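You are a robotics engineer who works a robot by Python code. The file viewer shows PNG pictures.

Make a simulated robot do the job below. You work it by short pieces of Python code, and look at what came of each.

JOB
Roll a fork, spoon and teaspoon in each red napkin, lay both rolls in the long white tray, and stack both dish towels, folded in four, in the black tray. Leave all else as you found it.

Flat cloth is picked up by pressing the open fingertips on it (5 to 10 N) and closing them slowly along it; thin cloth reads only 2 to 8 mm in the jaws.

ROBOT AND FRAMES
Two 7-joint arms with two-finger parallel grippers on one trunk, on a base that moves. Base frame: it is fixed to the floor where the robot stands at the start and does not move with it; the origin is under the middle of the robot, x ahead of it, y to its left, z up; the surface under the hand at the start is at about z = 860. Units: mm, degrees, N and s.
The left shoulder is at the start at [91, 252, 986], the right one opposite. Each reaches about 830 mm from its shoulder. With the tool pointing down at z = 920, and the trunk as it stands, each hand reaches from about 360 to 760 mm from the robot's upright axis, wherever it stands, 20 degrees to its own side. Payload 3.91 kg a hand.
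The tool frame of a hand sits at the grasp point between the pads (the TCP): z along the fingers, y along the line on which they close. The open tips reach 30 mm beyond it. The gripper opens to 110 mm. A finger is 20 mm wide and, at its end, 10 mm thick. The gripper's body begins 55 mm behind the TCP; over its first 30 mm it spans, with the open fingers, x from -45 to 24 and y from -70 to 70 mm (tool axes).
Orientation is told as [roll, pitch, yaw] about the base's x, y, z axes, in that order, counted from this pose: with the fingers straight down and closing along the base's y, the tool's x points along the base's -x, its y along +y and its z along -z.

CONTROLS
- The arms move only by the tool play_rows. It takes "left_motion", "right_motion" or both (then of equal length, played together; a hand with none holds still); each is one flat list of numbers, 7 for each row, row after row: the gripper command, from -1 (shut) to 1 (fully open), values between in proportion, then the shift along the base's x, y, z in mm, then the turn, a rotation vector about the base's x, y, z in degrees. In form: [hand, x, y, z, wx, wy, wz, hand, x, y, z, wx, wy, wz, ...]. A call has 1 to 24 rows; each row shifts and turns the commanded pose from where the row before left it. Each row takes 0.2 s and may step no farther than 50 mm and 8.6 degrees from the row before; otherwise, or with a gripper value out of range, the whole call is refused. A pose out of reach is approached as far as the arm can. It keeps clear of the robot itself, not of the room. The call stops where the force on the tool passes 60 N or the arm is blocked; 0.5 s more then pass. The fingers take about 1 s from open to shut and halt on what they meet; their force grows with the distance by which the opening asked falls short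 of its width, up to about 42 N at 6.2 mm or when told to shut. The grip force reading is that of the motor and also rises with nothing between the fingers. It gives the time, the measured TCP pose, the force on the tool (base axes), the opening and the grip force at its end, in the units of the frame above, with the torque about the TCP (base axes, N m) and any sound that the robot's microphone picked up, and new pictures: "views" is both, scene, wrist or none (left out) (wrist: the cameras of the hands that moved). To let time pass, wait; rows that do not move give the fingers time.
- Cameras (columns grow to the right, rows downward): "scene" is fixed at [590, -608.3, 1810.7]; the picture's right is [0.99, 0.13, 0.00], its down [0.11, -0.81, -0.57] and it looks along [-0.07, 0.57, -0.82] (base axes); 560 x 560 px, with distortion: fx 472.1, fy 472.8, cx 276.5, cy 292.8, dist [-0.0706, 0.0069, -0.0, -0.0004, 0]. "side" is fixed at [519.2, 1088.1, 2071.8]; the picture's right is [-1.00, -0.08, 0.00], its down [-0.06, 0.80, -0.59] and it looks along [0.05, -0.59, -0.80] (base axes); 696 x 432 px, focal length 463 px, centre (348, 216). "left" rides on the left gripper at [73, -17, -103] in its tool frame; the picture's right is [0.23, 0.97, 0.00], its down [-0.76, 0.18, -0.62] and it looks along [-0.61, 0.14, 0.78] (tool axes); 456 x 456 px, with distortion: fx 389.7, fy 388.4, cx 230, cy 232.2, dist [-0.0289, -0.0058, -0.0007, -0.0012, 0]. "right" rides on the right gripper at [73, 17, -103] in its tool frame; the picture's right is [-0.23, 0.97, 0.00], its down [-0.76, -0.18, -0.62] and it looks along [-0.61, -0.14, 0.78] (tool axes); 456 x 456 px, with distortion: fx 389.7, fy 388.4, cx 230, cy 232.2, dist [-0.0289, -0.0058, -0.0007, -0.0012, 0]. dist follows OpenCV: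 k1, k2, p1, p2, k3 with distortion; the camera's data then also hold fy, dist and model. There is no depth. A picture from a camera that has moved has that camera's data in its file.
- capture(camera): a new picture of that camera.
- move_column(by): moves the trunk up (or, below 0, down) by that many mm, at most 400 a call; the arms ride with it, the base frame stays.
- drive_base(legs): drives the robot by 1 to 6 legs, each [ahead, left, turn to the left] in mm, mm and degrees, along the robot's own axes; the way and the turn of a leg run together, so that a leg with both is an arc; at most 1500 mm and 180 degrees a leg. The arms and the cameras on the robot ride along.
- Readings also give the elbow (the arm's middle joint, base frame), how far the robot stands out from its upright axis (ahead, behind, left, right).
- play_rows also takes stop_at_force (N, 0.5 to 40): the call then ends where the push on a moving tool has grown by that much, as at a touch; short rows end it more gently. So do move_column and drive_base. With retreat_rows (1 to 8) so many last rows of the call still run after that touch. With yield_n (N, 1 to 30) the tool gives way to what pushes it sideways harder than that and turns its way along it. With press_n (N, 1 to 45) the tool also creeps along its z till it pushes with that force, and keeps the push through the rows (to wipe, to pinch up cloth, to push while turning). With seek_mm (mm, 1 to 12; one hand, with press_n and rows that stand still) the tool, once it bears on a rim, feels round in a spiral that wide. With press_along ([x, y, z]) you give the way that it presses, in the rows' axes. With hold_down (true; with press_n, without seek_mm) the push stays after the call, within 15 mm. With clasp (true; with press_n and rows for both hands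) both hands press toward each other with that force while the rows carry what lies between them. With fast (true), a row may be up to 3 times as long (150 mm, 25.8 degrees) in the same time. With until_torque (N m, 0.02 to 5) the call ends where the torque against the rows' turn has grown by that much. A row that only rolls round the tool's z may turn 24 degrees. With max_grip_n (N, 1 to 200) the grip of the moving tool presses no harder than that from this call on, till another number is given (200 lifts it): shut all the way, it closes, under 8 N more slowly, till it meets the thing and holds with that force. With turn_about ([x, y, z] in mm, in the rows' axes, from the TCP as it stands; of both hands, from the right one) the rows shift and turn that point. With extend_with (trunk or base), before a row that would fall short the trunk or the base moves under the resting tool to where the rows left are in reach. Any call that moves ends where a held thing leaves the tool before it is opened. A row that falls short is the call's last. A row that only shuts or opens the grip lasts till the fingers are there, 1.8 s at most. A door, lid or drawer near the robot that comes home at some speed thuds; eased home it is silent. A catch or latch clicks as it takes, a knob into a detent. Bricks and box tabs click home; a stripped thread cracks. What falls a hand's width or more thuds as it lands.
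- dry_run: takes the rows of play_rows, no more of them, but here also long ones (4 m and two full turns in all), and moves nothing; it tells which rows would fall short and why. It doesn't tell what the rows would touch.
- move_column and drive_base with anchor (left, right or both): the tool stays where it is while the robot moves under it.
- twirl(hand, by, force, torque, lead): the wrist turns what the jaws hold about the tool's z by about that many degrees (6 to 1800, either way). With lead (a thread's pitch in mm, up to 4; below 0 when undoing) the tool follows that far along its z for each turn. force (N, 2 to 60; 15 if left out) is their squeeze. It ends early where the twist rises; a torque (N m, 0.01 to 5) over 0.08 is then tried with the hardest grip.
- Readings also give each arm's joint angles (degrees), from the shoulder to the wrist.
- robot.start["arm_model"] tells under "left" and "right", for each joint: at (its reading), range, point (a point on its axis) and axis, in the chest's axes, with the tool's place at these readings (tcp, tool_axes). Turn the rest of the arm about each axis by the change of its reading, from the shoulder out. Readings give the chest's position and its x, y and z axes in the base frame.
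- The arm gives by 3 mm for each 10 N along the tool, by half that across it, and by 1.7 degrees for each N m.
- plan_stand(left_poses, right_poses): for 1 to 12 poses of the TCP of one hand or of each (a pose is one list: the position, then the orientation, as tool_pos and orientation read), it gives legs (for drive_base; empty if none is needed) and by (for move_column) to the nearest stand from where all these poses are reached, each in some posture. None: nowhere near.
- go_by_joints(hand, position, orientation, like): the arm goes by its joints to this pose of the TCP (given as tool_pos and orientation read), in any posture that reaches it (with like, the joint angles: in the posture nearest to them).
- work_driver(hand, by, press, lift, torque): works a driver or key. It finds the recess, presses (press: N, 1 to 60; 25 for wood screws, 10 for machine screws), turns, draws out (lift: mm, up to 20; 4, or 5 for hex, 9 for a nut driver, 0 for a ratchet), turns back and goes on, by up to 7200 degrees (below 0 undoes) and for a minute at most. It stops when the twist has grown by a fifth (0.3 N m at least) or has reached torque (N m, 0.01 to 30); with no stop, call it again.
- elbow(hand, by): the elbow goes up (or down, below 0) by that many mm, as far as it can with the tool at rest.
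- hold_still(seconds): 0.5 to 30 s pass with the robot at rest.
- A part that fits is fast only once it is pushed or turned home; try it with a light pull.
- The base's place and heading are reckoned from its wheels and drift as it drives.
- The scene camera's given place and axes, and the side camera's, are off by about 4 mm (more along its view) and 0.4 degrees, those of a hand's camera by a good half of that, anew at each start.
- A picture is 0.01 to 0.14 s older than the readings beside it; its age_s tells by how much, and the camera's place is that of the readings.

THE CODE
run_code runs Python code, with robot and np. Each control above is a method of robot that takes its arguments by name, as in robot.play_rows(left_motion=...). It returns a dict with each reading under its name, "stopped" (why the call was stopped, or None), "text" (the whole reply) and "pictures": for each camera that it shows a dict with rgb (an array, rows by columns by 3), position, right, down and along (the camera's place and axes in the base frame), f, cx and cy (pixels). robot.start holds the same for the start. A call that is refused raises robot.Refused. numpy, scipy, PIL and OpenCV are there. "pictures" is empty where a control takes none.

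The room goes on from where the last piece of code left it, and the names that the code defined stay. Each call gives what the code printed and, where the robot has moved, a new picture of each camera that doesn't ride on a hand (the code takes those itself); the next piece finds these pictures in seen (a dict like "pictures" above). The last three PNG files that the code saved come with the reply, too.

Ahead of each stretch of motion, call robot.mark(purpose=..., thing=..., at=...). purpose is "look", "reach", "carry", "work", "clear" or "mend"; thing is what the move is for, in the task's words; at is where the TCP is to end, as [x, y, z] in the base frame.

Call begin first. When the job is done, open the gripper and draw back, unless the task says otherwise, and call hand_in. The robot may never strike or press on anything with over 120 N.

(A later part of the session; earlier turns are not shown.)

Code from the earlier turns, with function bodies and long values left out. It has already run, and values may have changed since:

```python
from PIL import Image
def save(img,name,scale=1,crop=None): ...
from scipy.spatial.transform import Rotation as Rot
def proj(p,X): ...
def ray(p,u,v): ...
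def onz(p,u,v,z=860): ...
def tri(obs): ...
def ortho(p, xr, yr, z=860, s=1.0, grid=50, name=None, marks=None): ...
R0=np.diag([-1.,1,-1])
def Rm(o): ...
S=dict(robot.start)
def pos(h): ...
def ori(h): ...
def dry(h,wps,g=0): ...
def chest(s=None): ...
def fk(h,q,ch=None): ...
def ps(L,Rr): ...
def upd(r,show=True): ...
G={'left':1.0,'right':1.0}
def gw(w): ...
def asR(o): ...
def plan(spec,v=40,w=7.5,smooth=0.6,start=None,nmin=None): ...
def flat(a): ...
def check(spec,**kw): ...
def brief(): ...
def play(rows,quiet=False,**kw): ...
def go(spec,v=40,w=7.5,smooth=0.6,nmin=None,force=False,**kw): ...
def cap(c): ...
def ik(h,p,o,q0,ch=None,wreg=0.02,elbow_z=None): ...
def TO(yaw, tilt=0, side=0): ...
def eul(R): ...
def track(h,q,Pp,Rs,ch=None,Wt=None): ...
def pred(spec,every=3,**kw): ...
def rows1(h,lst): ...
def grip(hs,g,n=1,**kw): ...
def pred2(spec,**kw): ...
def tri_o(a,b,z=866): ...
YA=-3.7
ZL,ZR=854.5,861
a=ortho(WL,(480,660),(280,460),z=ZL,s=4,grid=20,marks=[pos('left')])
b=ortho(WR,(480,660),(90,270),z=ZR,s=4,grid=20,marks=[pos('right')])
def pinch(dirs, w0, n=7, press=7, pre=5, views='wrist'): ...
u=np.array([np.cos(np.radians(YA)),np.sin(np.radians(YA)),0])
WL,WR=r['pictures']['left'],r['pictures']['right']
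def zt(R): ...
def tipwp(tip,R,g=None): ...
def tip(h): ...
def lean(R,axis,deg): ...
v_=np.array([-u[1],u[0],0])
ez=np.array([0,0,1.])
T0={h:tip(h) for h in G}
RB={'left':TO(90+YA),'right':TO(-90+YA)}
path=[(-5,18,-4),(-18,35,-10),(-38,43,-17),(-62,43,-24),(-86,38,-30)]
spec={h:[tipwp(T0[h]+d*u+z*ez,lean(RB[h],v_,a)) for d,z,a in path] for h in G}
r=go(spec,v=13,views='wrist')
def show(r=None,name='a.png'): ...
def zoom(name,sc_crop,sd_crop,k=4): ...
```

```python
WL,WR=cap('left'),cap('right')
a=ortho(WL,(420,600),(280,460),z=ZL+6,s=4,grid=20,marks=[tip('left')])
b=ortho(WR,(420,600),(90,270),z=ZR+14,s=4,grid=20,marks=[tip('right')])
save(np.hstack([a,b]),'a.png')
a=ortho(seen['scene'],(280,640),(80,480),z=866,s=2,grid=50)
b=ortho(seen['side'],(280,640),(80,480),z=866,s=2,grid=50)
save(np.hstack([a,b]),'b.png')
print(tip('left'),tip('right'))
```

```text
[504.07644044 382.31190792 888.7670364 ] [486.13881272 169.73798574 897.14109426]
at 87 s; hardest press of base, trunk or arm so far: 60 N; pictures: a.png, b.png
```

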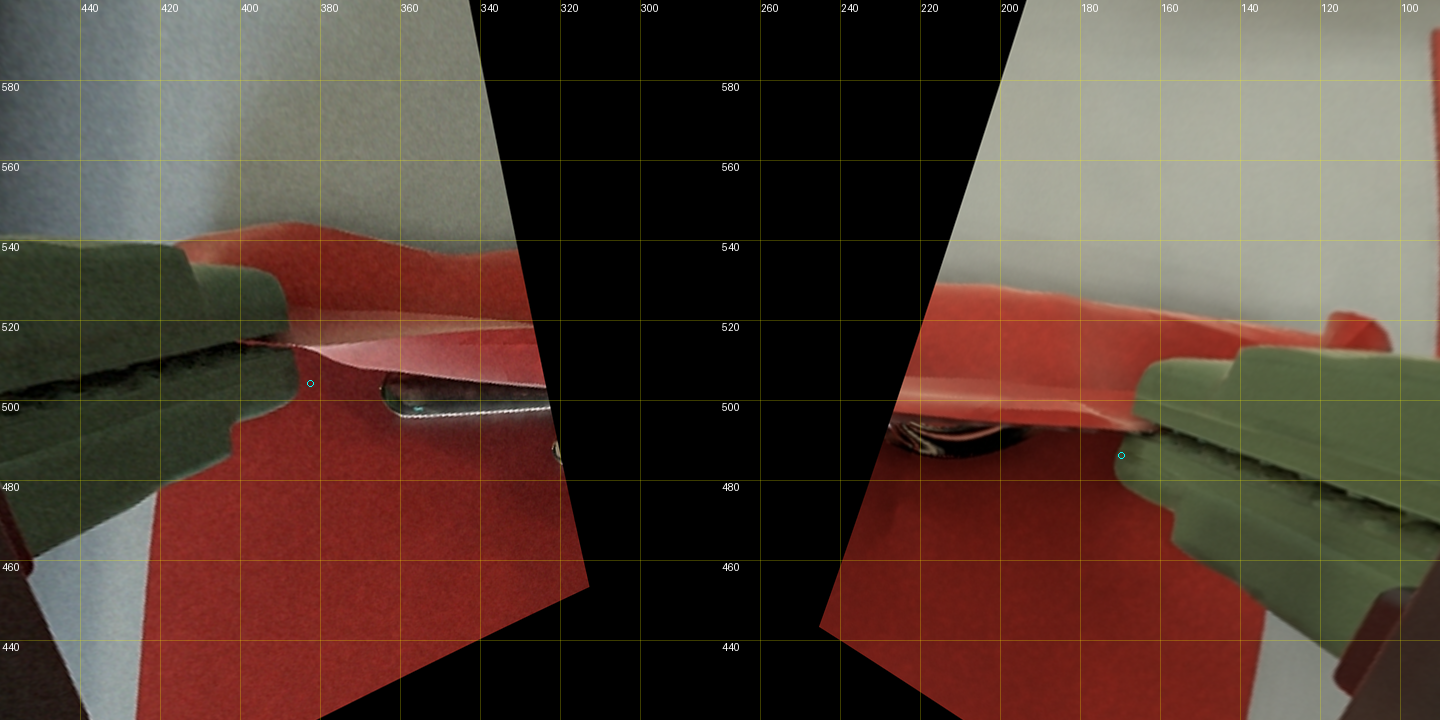

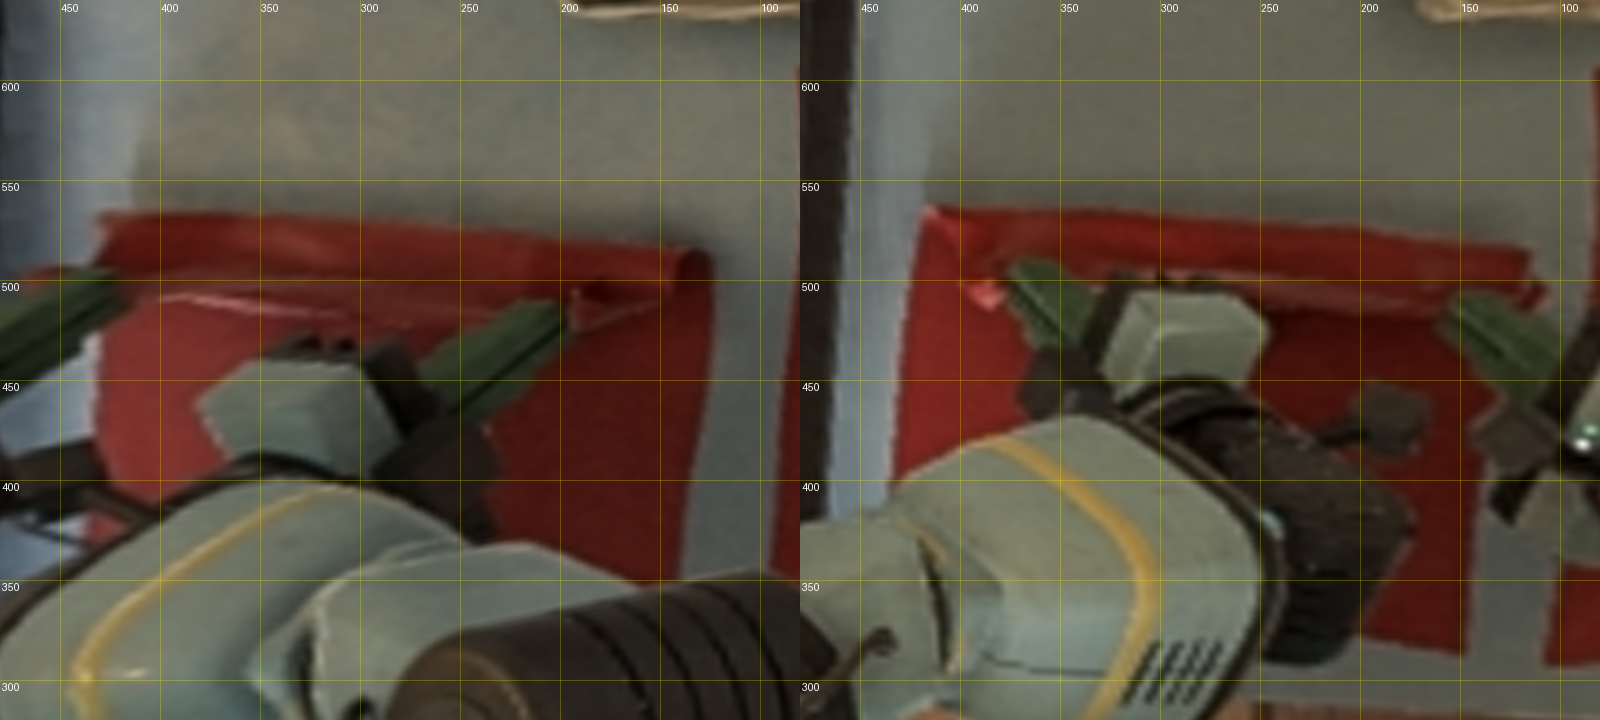

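```python
path=[(-98,32,-33),(-106,20,-35)]
spec={h:[tipwp(T0[h]+d*u+z*ez,lean(RB[h],v_,a)) for d,z,a in path] for h in G}
r=go(spec,v=10,quiet=True)
r=play({h:np.array([[gw(12),0,0,0,0,0,0],[gw(22),0,0,0,0,0,0]]) for h in G},quiet=True)
robot.mark(purpose='reach',thing='left red napkin, near edge',at=[350,385,884])
path=[(-126,38,-30),(-170,70,-15),(-225,75,0)]
spec={h:[tipwp(T0[h]+d*u+z*ez+[0,-4,0],lean(RB[h],v_,a),gw(w)) for (d,z,a),w in zip(path,(24,30,34))] for h in G}
pred2(spec)
r=go(spec,v=[14,30,30],views='wrist')
WL,WR=show(r); zoom('b.png',(190,150,360,300),(310,170,450,300));
a=ortho(WL,(280,460),(300,480),z=ZL,s=4,grid=20,marks=[tip('left')])
b=ortho(WR,(280,460),(100,280),z=ZR,s=4,grid=20,marks=[tip('right')])
save(np.hstack([a,b]),'c.png')
```

```text
{'left_mean force': [0.49, 0.19, 1.53], 'right_mean force': [0.21, 1.13, -0.54]}
left az 34 36 lamp 913 minelz 1153 margins [ 47.  63.  34.  11.  23.  34. 163.] end [ 123.   41. -103.  132.  -89.   81.   -3.] [ 338.  689. 1199.] maxerr 0.2
right az -21 -15 lamp 385 minelz 1186 margins [ 45.  43.  31.  16.  32.  33. 144.] end [ 124.   25. -101.  127.  -87.   80.   15.] [ 376. -128. 1211.] maxerr 0.2
t=91.2 stop=None
 left: p[366.7, 386.6, 959.6] o[-0.3, 0.3, 86.4] F[0.1, 0.0, -0.3] w=33.0 gf=0.0 q[123.6, 41.9, -102.8, 132.5, -89.4, 80.2, -3.4] el[336.9, 691.2, 1200.3]
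 right: p[348.8, 174.8, 967.4] o[0.1, -0.2, -93.5] F[0.1, -0.1, 0.1] w=32.8 gf=0.1 q[124.6, 24.8, -100.9, 127.4, -86.5, 79.4, 14.5] el[376.1, -127.0, 1212.9]
at 91 s; hardest press of base, trunk or arm so far: 60 N; pictures: scene, side, a.png, b.png, c.png
```

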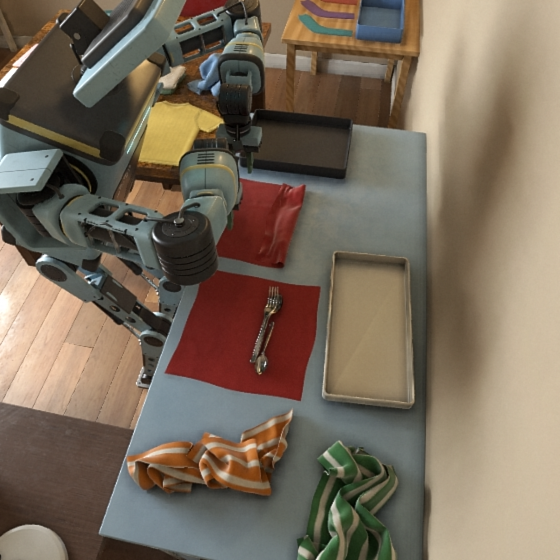

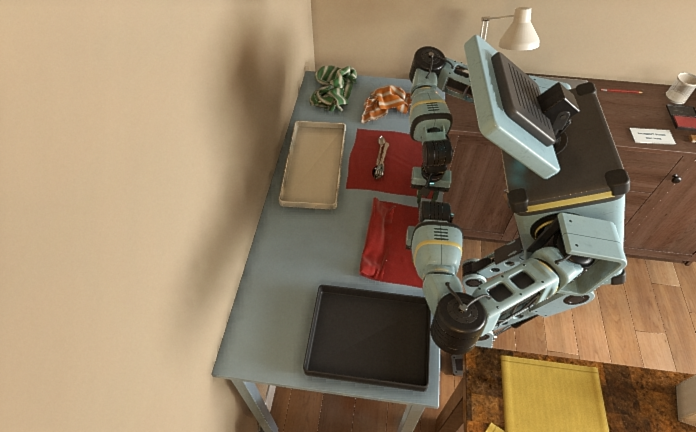

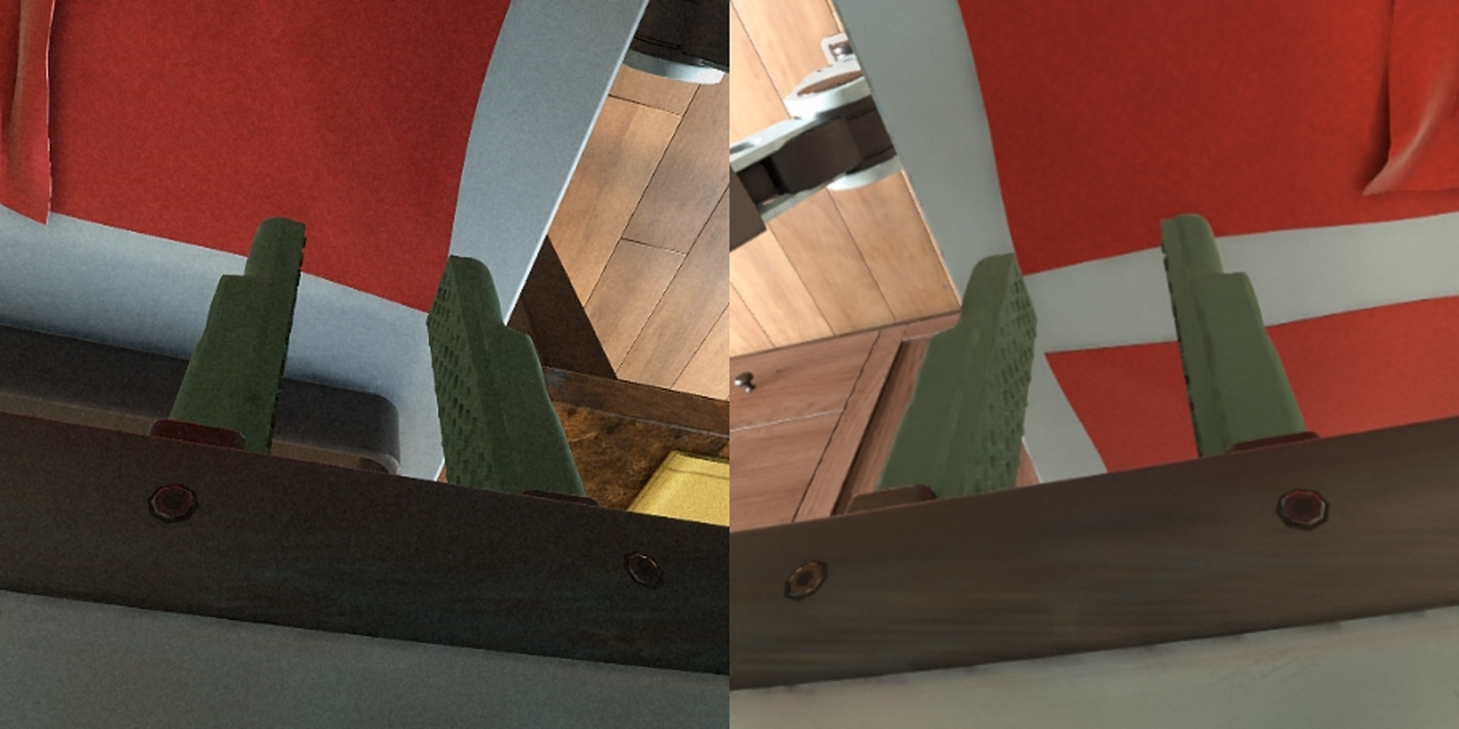

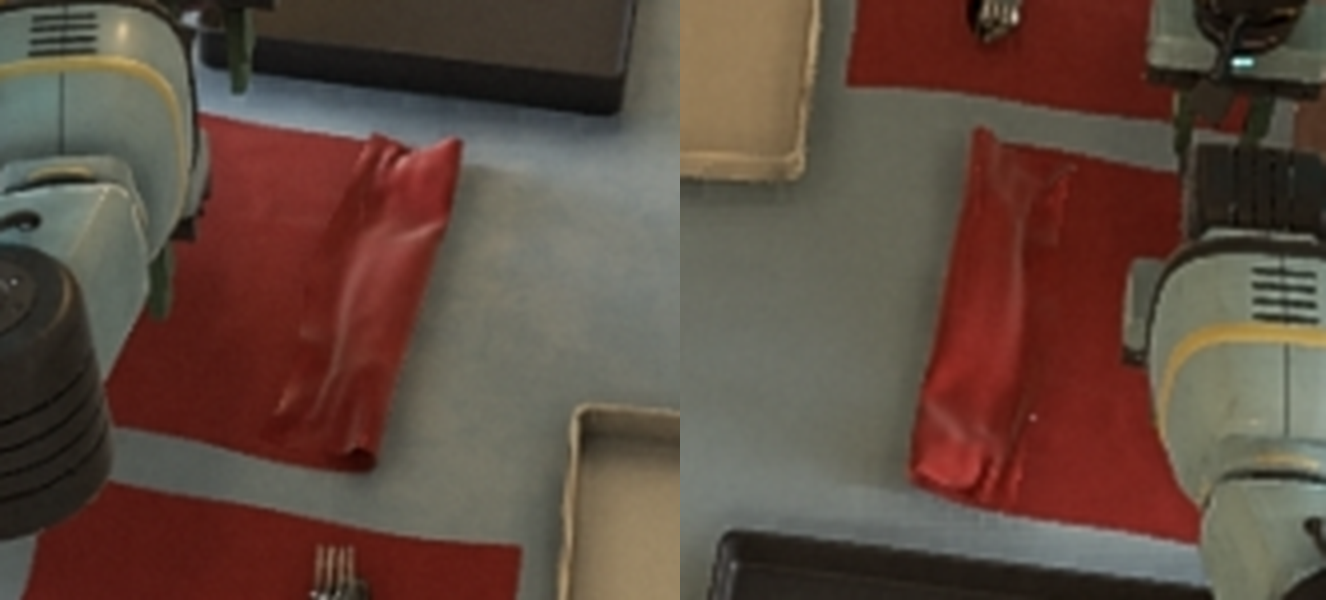

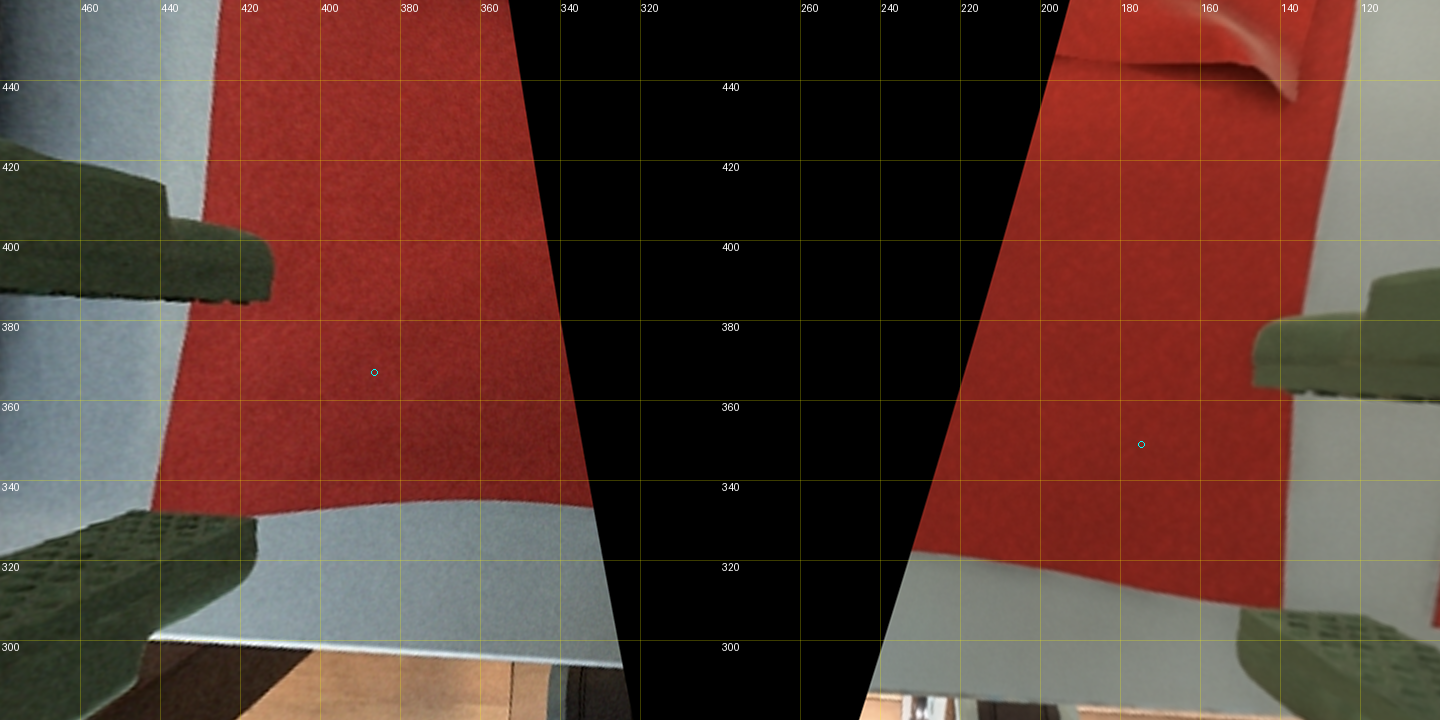

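```python
spec={'left':[([356,390,905],RB['left']),([356,390,888],None)],
      'right':[([337.5,180,912],RB['right']),([337.5,180,895],None)]}
r=go(spec,v=[28,12],smooth=0,quiet=True)
robot.mark(purpose='work',thing='left red napkin, pinch the near edge',at=[370,389,884])
r=pinch({'left':14*u,'right':14*u},34,pre=4)
show(r)
T0={h:tip(h) for h in G}
path=[(8,33,2),(30,66,6),(65,88,10),(100,94,14),(133,84,18),(158,62,21),(173,38,24)]
spec={h:[tipwp(T0[h]+d*u+z*ez,lean(RB[h],v_,a)) for d,z,a in path] for h in G}
pred2(spec); print(check(spec))
```

```text
{'left_mean force': [-1.63, -0.46, 6.54], 'right_mean force': [-1.25, 0.91, 5.92]}
t=95.7 stop=None
 left: p[369.8, 388.6, 886.0] o[0.2, -0.1, 86.3] F[-1.5, -0.3, 6.7] w=2.0 gf=11.3 q[115.7, 40.3, -109.3, 129.1, -100.7, 75.2, -3.3] el[343.9, 684.1, 1160.0]
 right: p[350.6, 179.3, 891.5] o[-0.1, 0.2, -93.8] F[-1.0, 1.3, 5.1] w=2.0 gf=12.0 q[116.3, 22.8, -107.9, 124.4, -98.1, 74.6, 15.8] el[384.1, -116.0, 1165.0]
left az 12 35 lamp 913 minelz 1153 margins [ 47.  41.  38.  15.  63.  18. 122.] end [ 114.   18. -102.   62.  -69.   97.  -50.] [ 396.  563. 1153.] maxerr 0.3
right az -20 -7 lamp 385 minelz 1149 margins [ 48.  35.  39.  20.  66.  20. 136.] end [113.  12. -99.  63. -68.  95. -36.] [ 397.  -53. 1149.] maxerr 0.2
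every row is in reach
at 96 s; hardest press of base, trunk or arm so far: 60 N; pictures: scene, side, a.png
```

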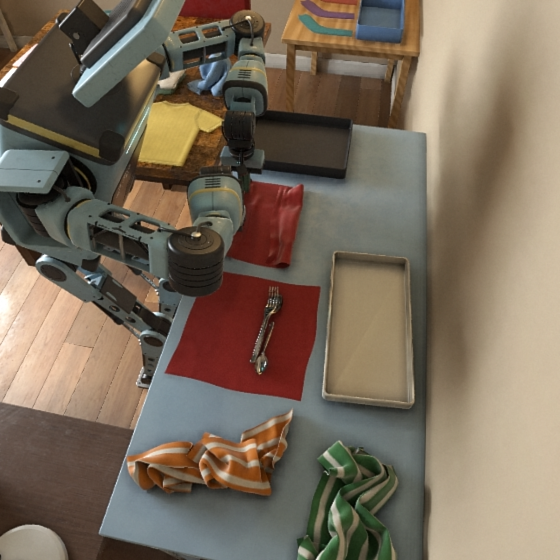

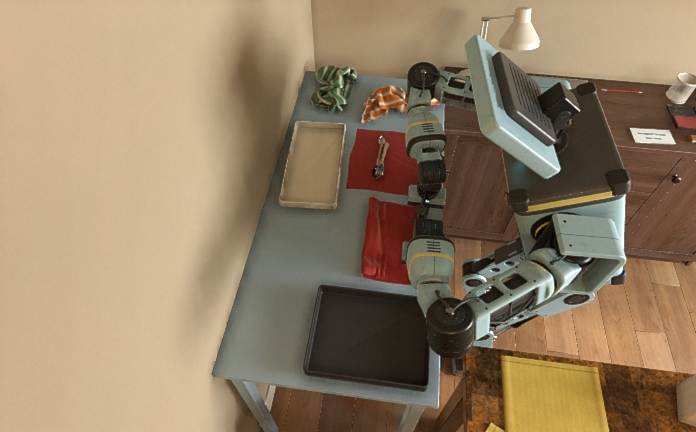

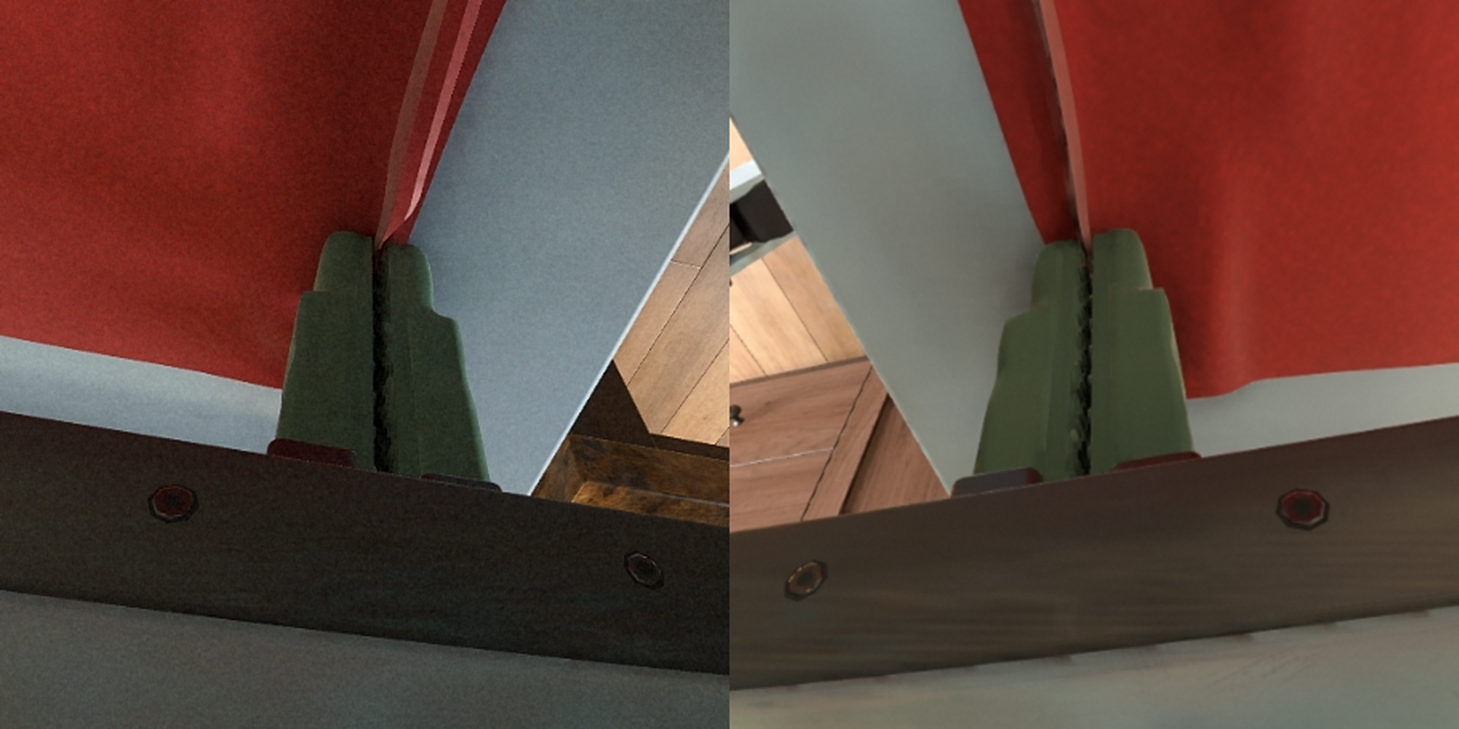

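```python
robot.mark(purpose='work',thing='left red napkin, wrap round the cutlery',at=[float(x) for x in spec['left'][-1][0]])
r=go(spec,v=18,views='wrist')
WL,WR=show(r); zoom('b.png',(190,150,360,300),(310,170,450,300));
a=ortho(WL,(420,600),(280,460),z=ZL+14,s=4,grid=20,marks=[tip('left')])
b=ortho(WR,(420,600),(90,270),z=ZR+14,s=4,grid=20,marks=[tip('right')])
save(np.hstack([a,b]),'c.png')
```

```text
t=100.0 stop=None
 left: p[554.4, 377.3, 919.2] o[24.0, 0.1, 86.2] F[-0.2, -0.7, -0.8] w=2.0 gf=11.3 q[112.9, 17.9, -101.2, 62.7, -70.0, 97.3, -49.4] el[396.0, 565.0, 1149.0]
 right: p[535.8, 167.7, 923.9] o[-23.8, -0.3, -93.8] F[-0.1, -0.3, 1.1] w=2.0 gf=11.8 q[112.4, 11.8, -99.2, 63.2, -68.1, 94.9, -36.0] el[398.1, -52.8, 1147.1]
at 101 s; hardest press of base, trunk or arm so far: 60 N; pictures: scene, side, a.png, b.png, c.png
```

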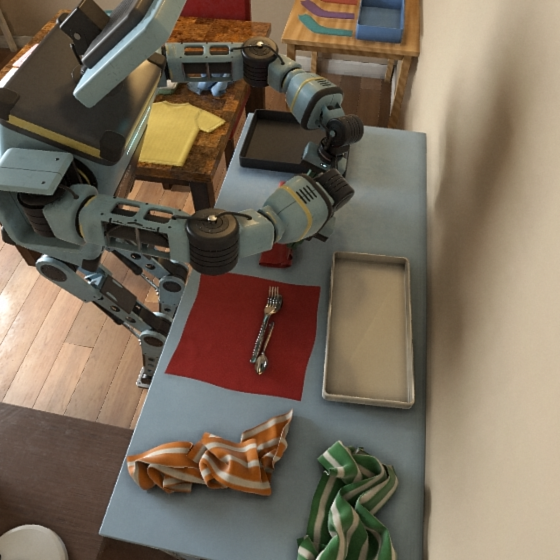

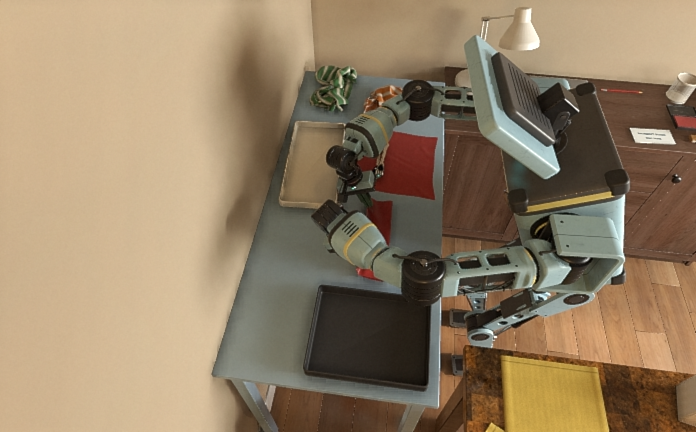

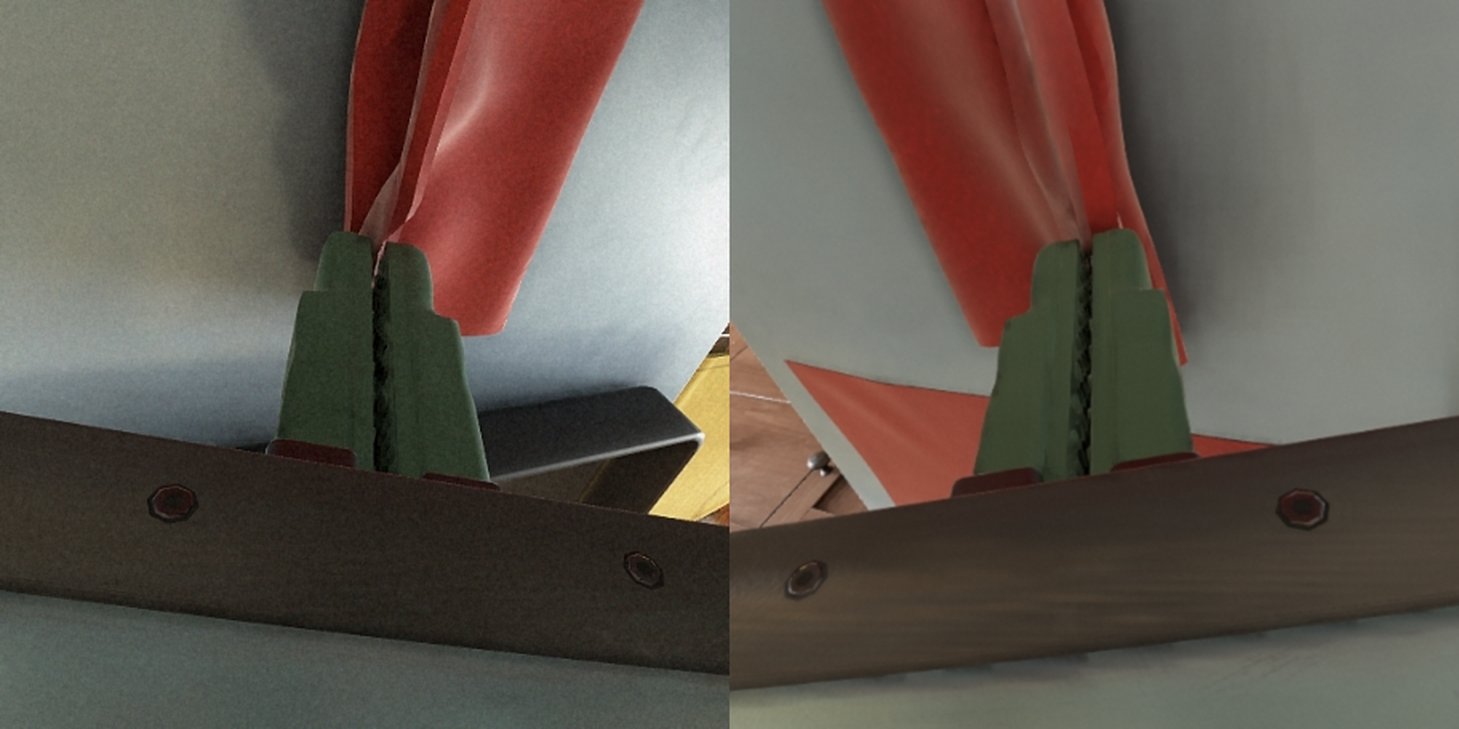

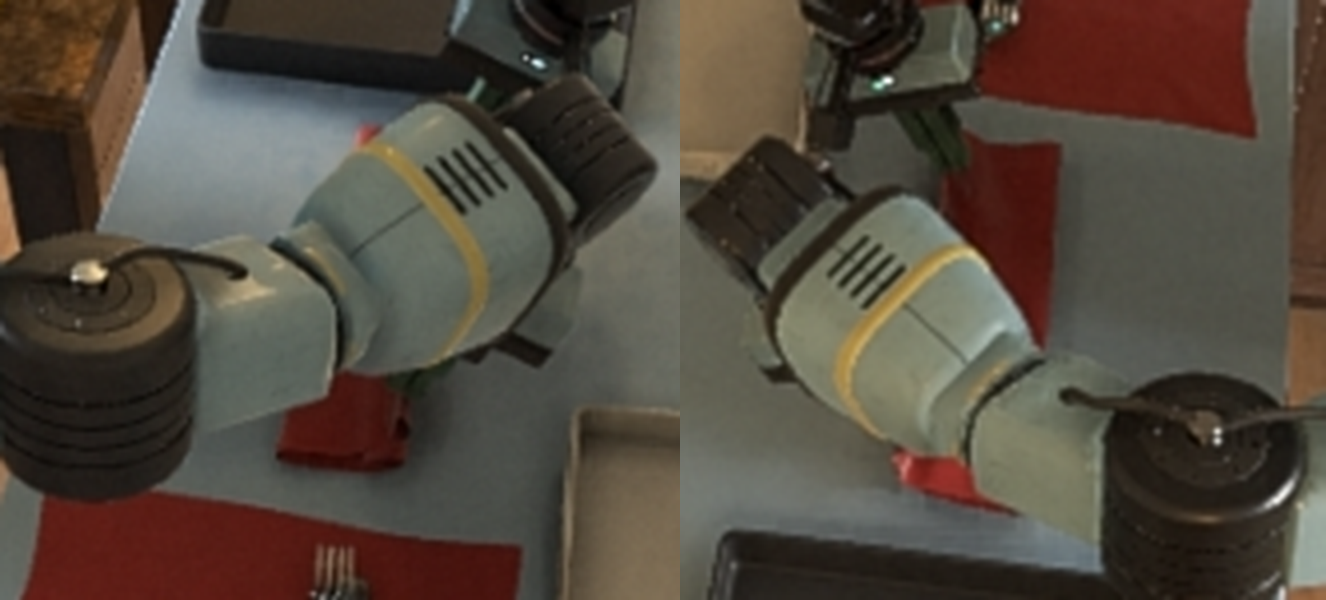

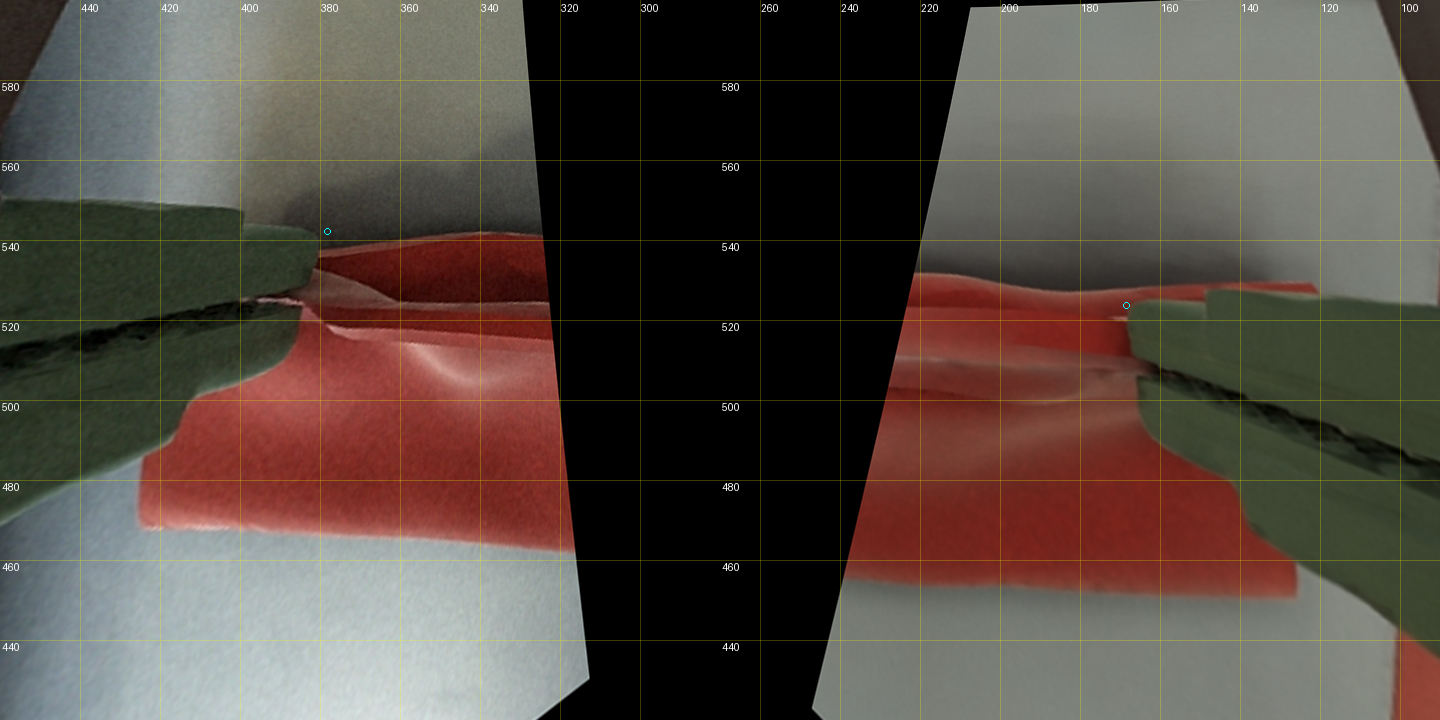

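```python
path=[(189,28,25),(199,15,25)]
spec={h:[tipwp(T0[h]+d*u+z*ez,lean(RB[h],v_,a)) for d,z,a in path] for h in G}
r=go(spec,v=10,views='wrist')
WL,WR=r['pictures']['left'],r['pictures']['right']
a=ortho(WL,(420,600),(280,460),z=ZL+10,s=4,grid=20,marks=[tip('left')])
b=ortho(WR,(420,600),(90,270),z=ZR+10,s=4,grid=20,marks=[tip('right')])
save(np.hstack([a,b]),'c.png')
r=play({h:np.array([[gw(12),0,0,0,0,0,0],[gw(22),0,0,0,0,0,0]]) for h in G},quiet=True)
robot.mark(purpose='clear',thing='left red napkin',at=[540,200,985])
spec={h:[tipwp(T0[h]+d*u+z*ez,lean(RB[h],v_,a),gw(w)) for d,z,a,w in [(212,35,23,24),(208,70,15,30)]] for h in G}
spec['left'].append(([545,490,1000],RB['left'],gw(34)))
spec['right'].append(([520,225,985],RB['right'],gw(80)))
r=go(spec,v=[14,25,35],views='wrist')
WL,WR=show(r); zoom('b.png',(190,150,360,300),(310,170,450,300));
```

```text
t=102.8 stop=None
 left: p[581.1, 375.3, 897.8] o[25.0, -0.2, 86.3] F[-0.2, -0.8, -0.9] w=2.0 gf=11.5 q[110.1, 10.9, -101.9, 47.2, -71.1, 99.1, -57.5] el[402.0, 525.1, 1132.0]
 right: p[561.6, 166.0, 903.7] o[-24.9, 0.0, -93.8] F[0.0, -0.6, 0.6] w=2.0 gf=12.1 q[109.8, 6.7, -99.6, 49.9, -68.9, 96.7, -44.0] el[399.3, -23.0, 1131.0]
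{'left_mean force': [-0.24, -0.29, -0.88], 'right_mean force': [0.05, -0.83, 0.66]}
t=105.8 stop=None
 left: p[545.4, 490.5, 999.8] o[-0.1, 0.3, 86.2] F[0.0, 0.1, 0.1] w=33.0 gf=0.0 q[125.4, 45.1, -101.0, 95.4, -82.3, 86.0, -44.2] el[324.1, 705.9, 1206.0]
 right: p[520.1, 225.0, 984.7] o[-0.4, -0.1, -93.4] F[-0.1, -0.1, 0.4] w=79.5 gf=0.0 q[123.3, 12.0, -100.1, 85.0, -80.1, 82.9, -15.5] el[394.9, -54.1, 1208.9]
at 106 s; hardest press of base, trunk or arm so far: 60 N; pictures: scene, side, c.png, a.png, b.png
```

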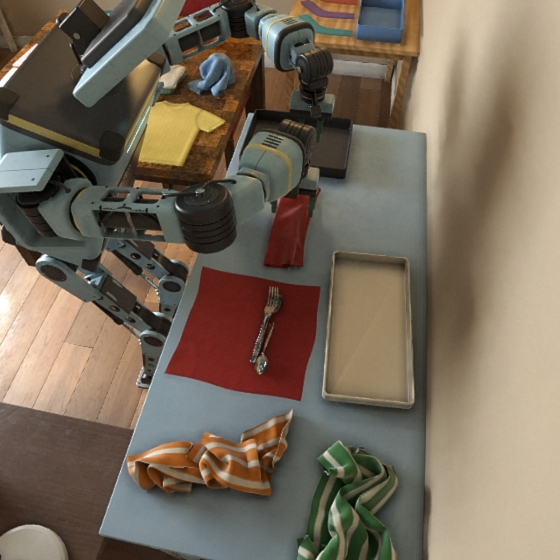

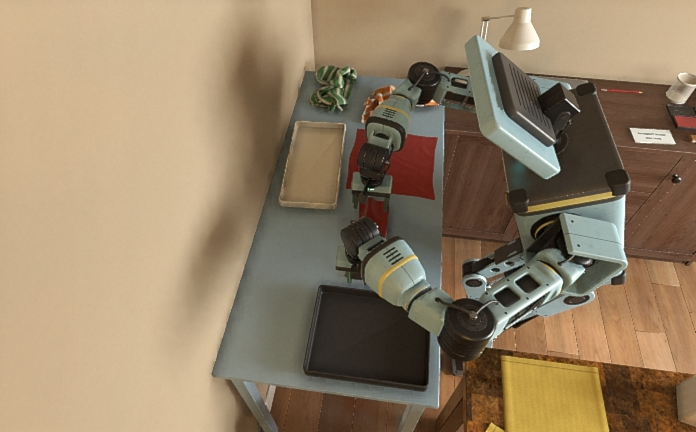

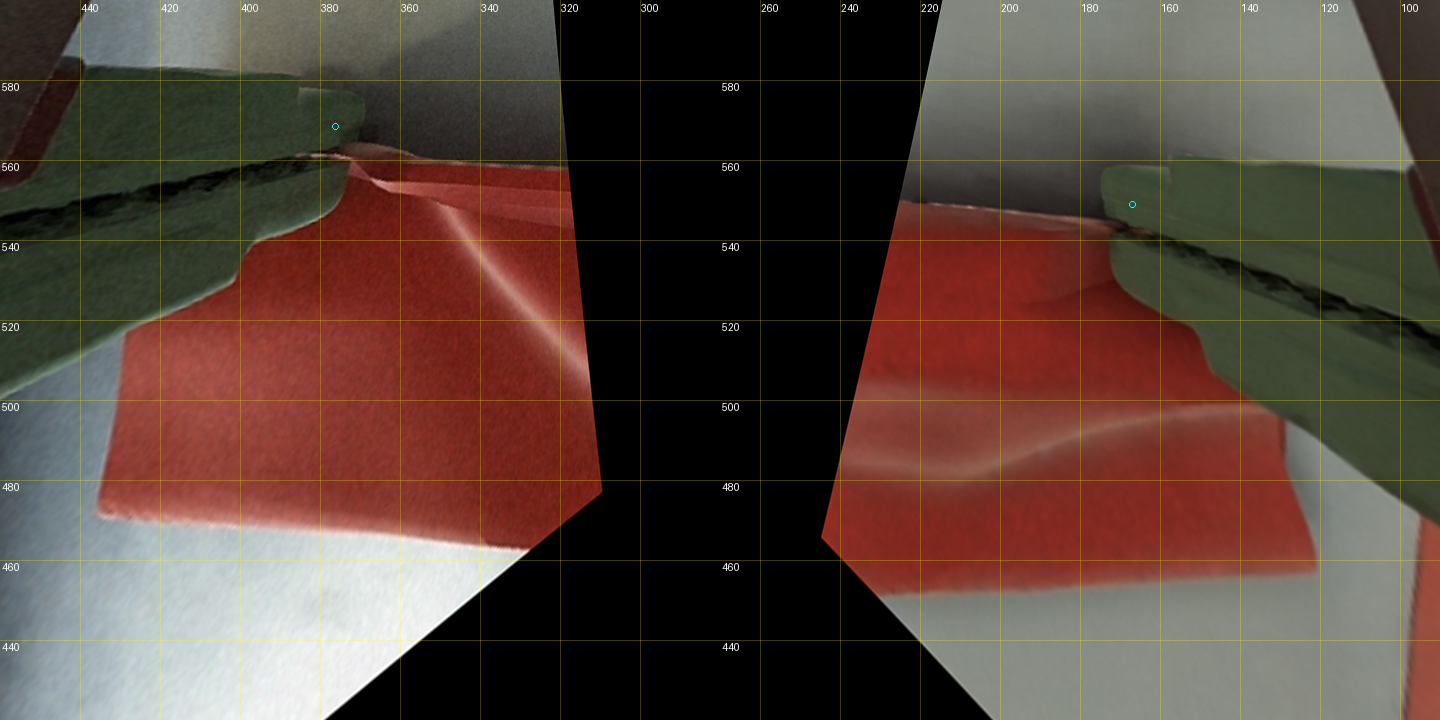

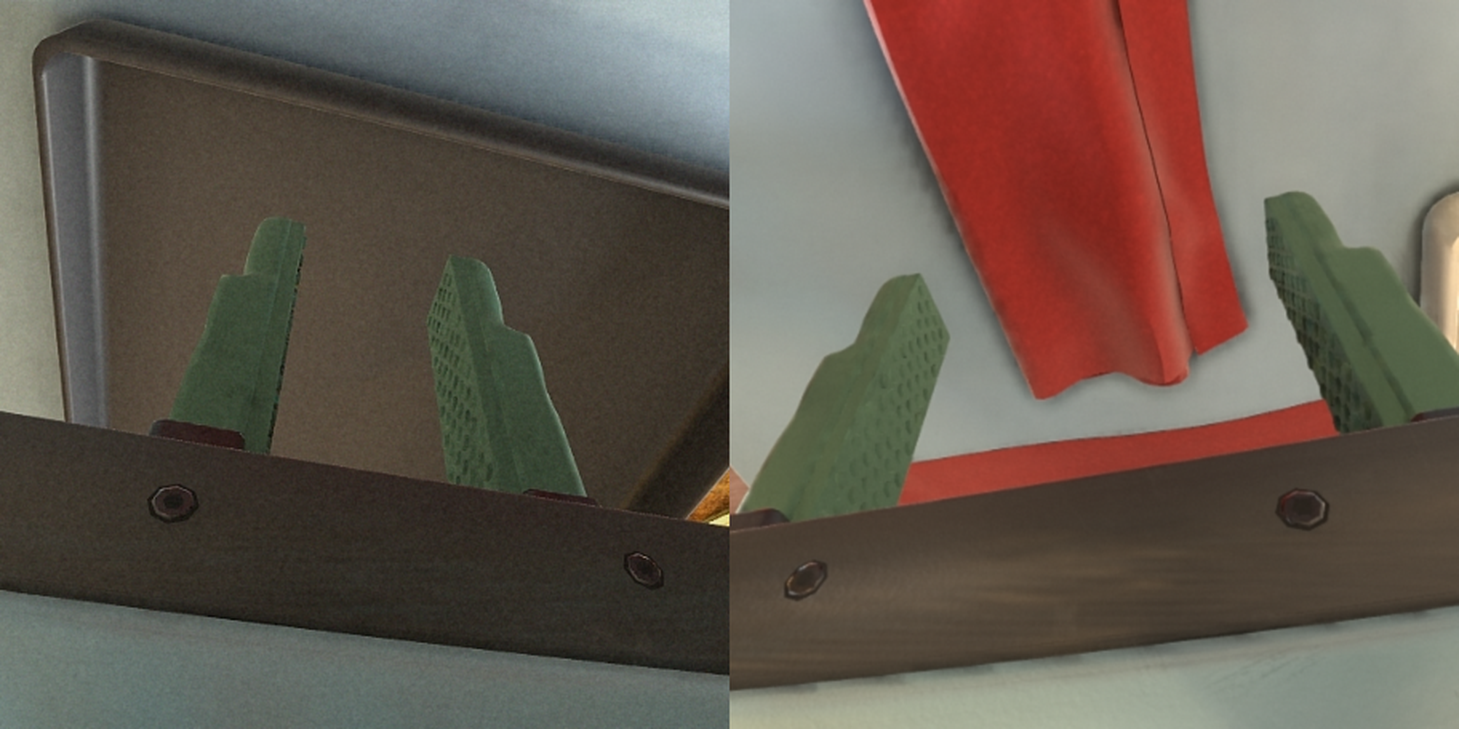

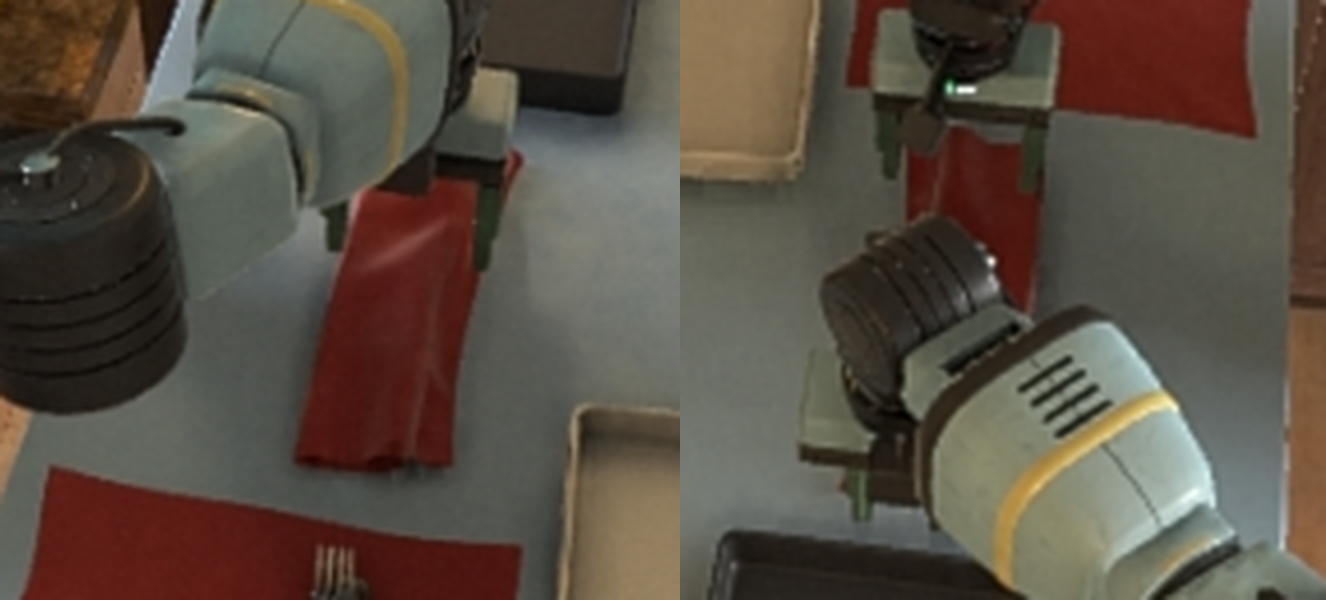

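```python
a=ortho(WR,(420,620),(100,330),z=ZR+5,s=4,grid=20,marks=[tip('right')],name='a.png')
a=ortho(seen['scene'],(400,640),(80,480),z=868,s=2,grid=50)
b=ortho(seen['side'],(400,640),(80,480),z=868,s=2,grid=50)
save(np.hstack([a,b]),'b.png')
im=WR['rgb'].astype(float); save(np.clip((im-20)*1.4,0,255),'c.png',3,(60,0,360,280))
```

```text
at 106 s; hardest press of base, trunk or arm so far: 60 N; pictures: a.png, b.png, c.png
```

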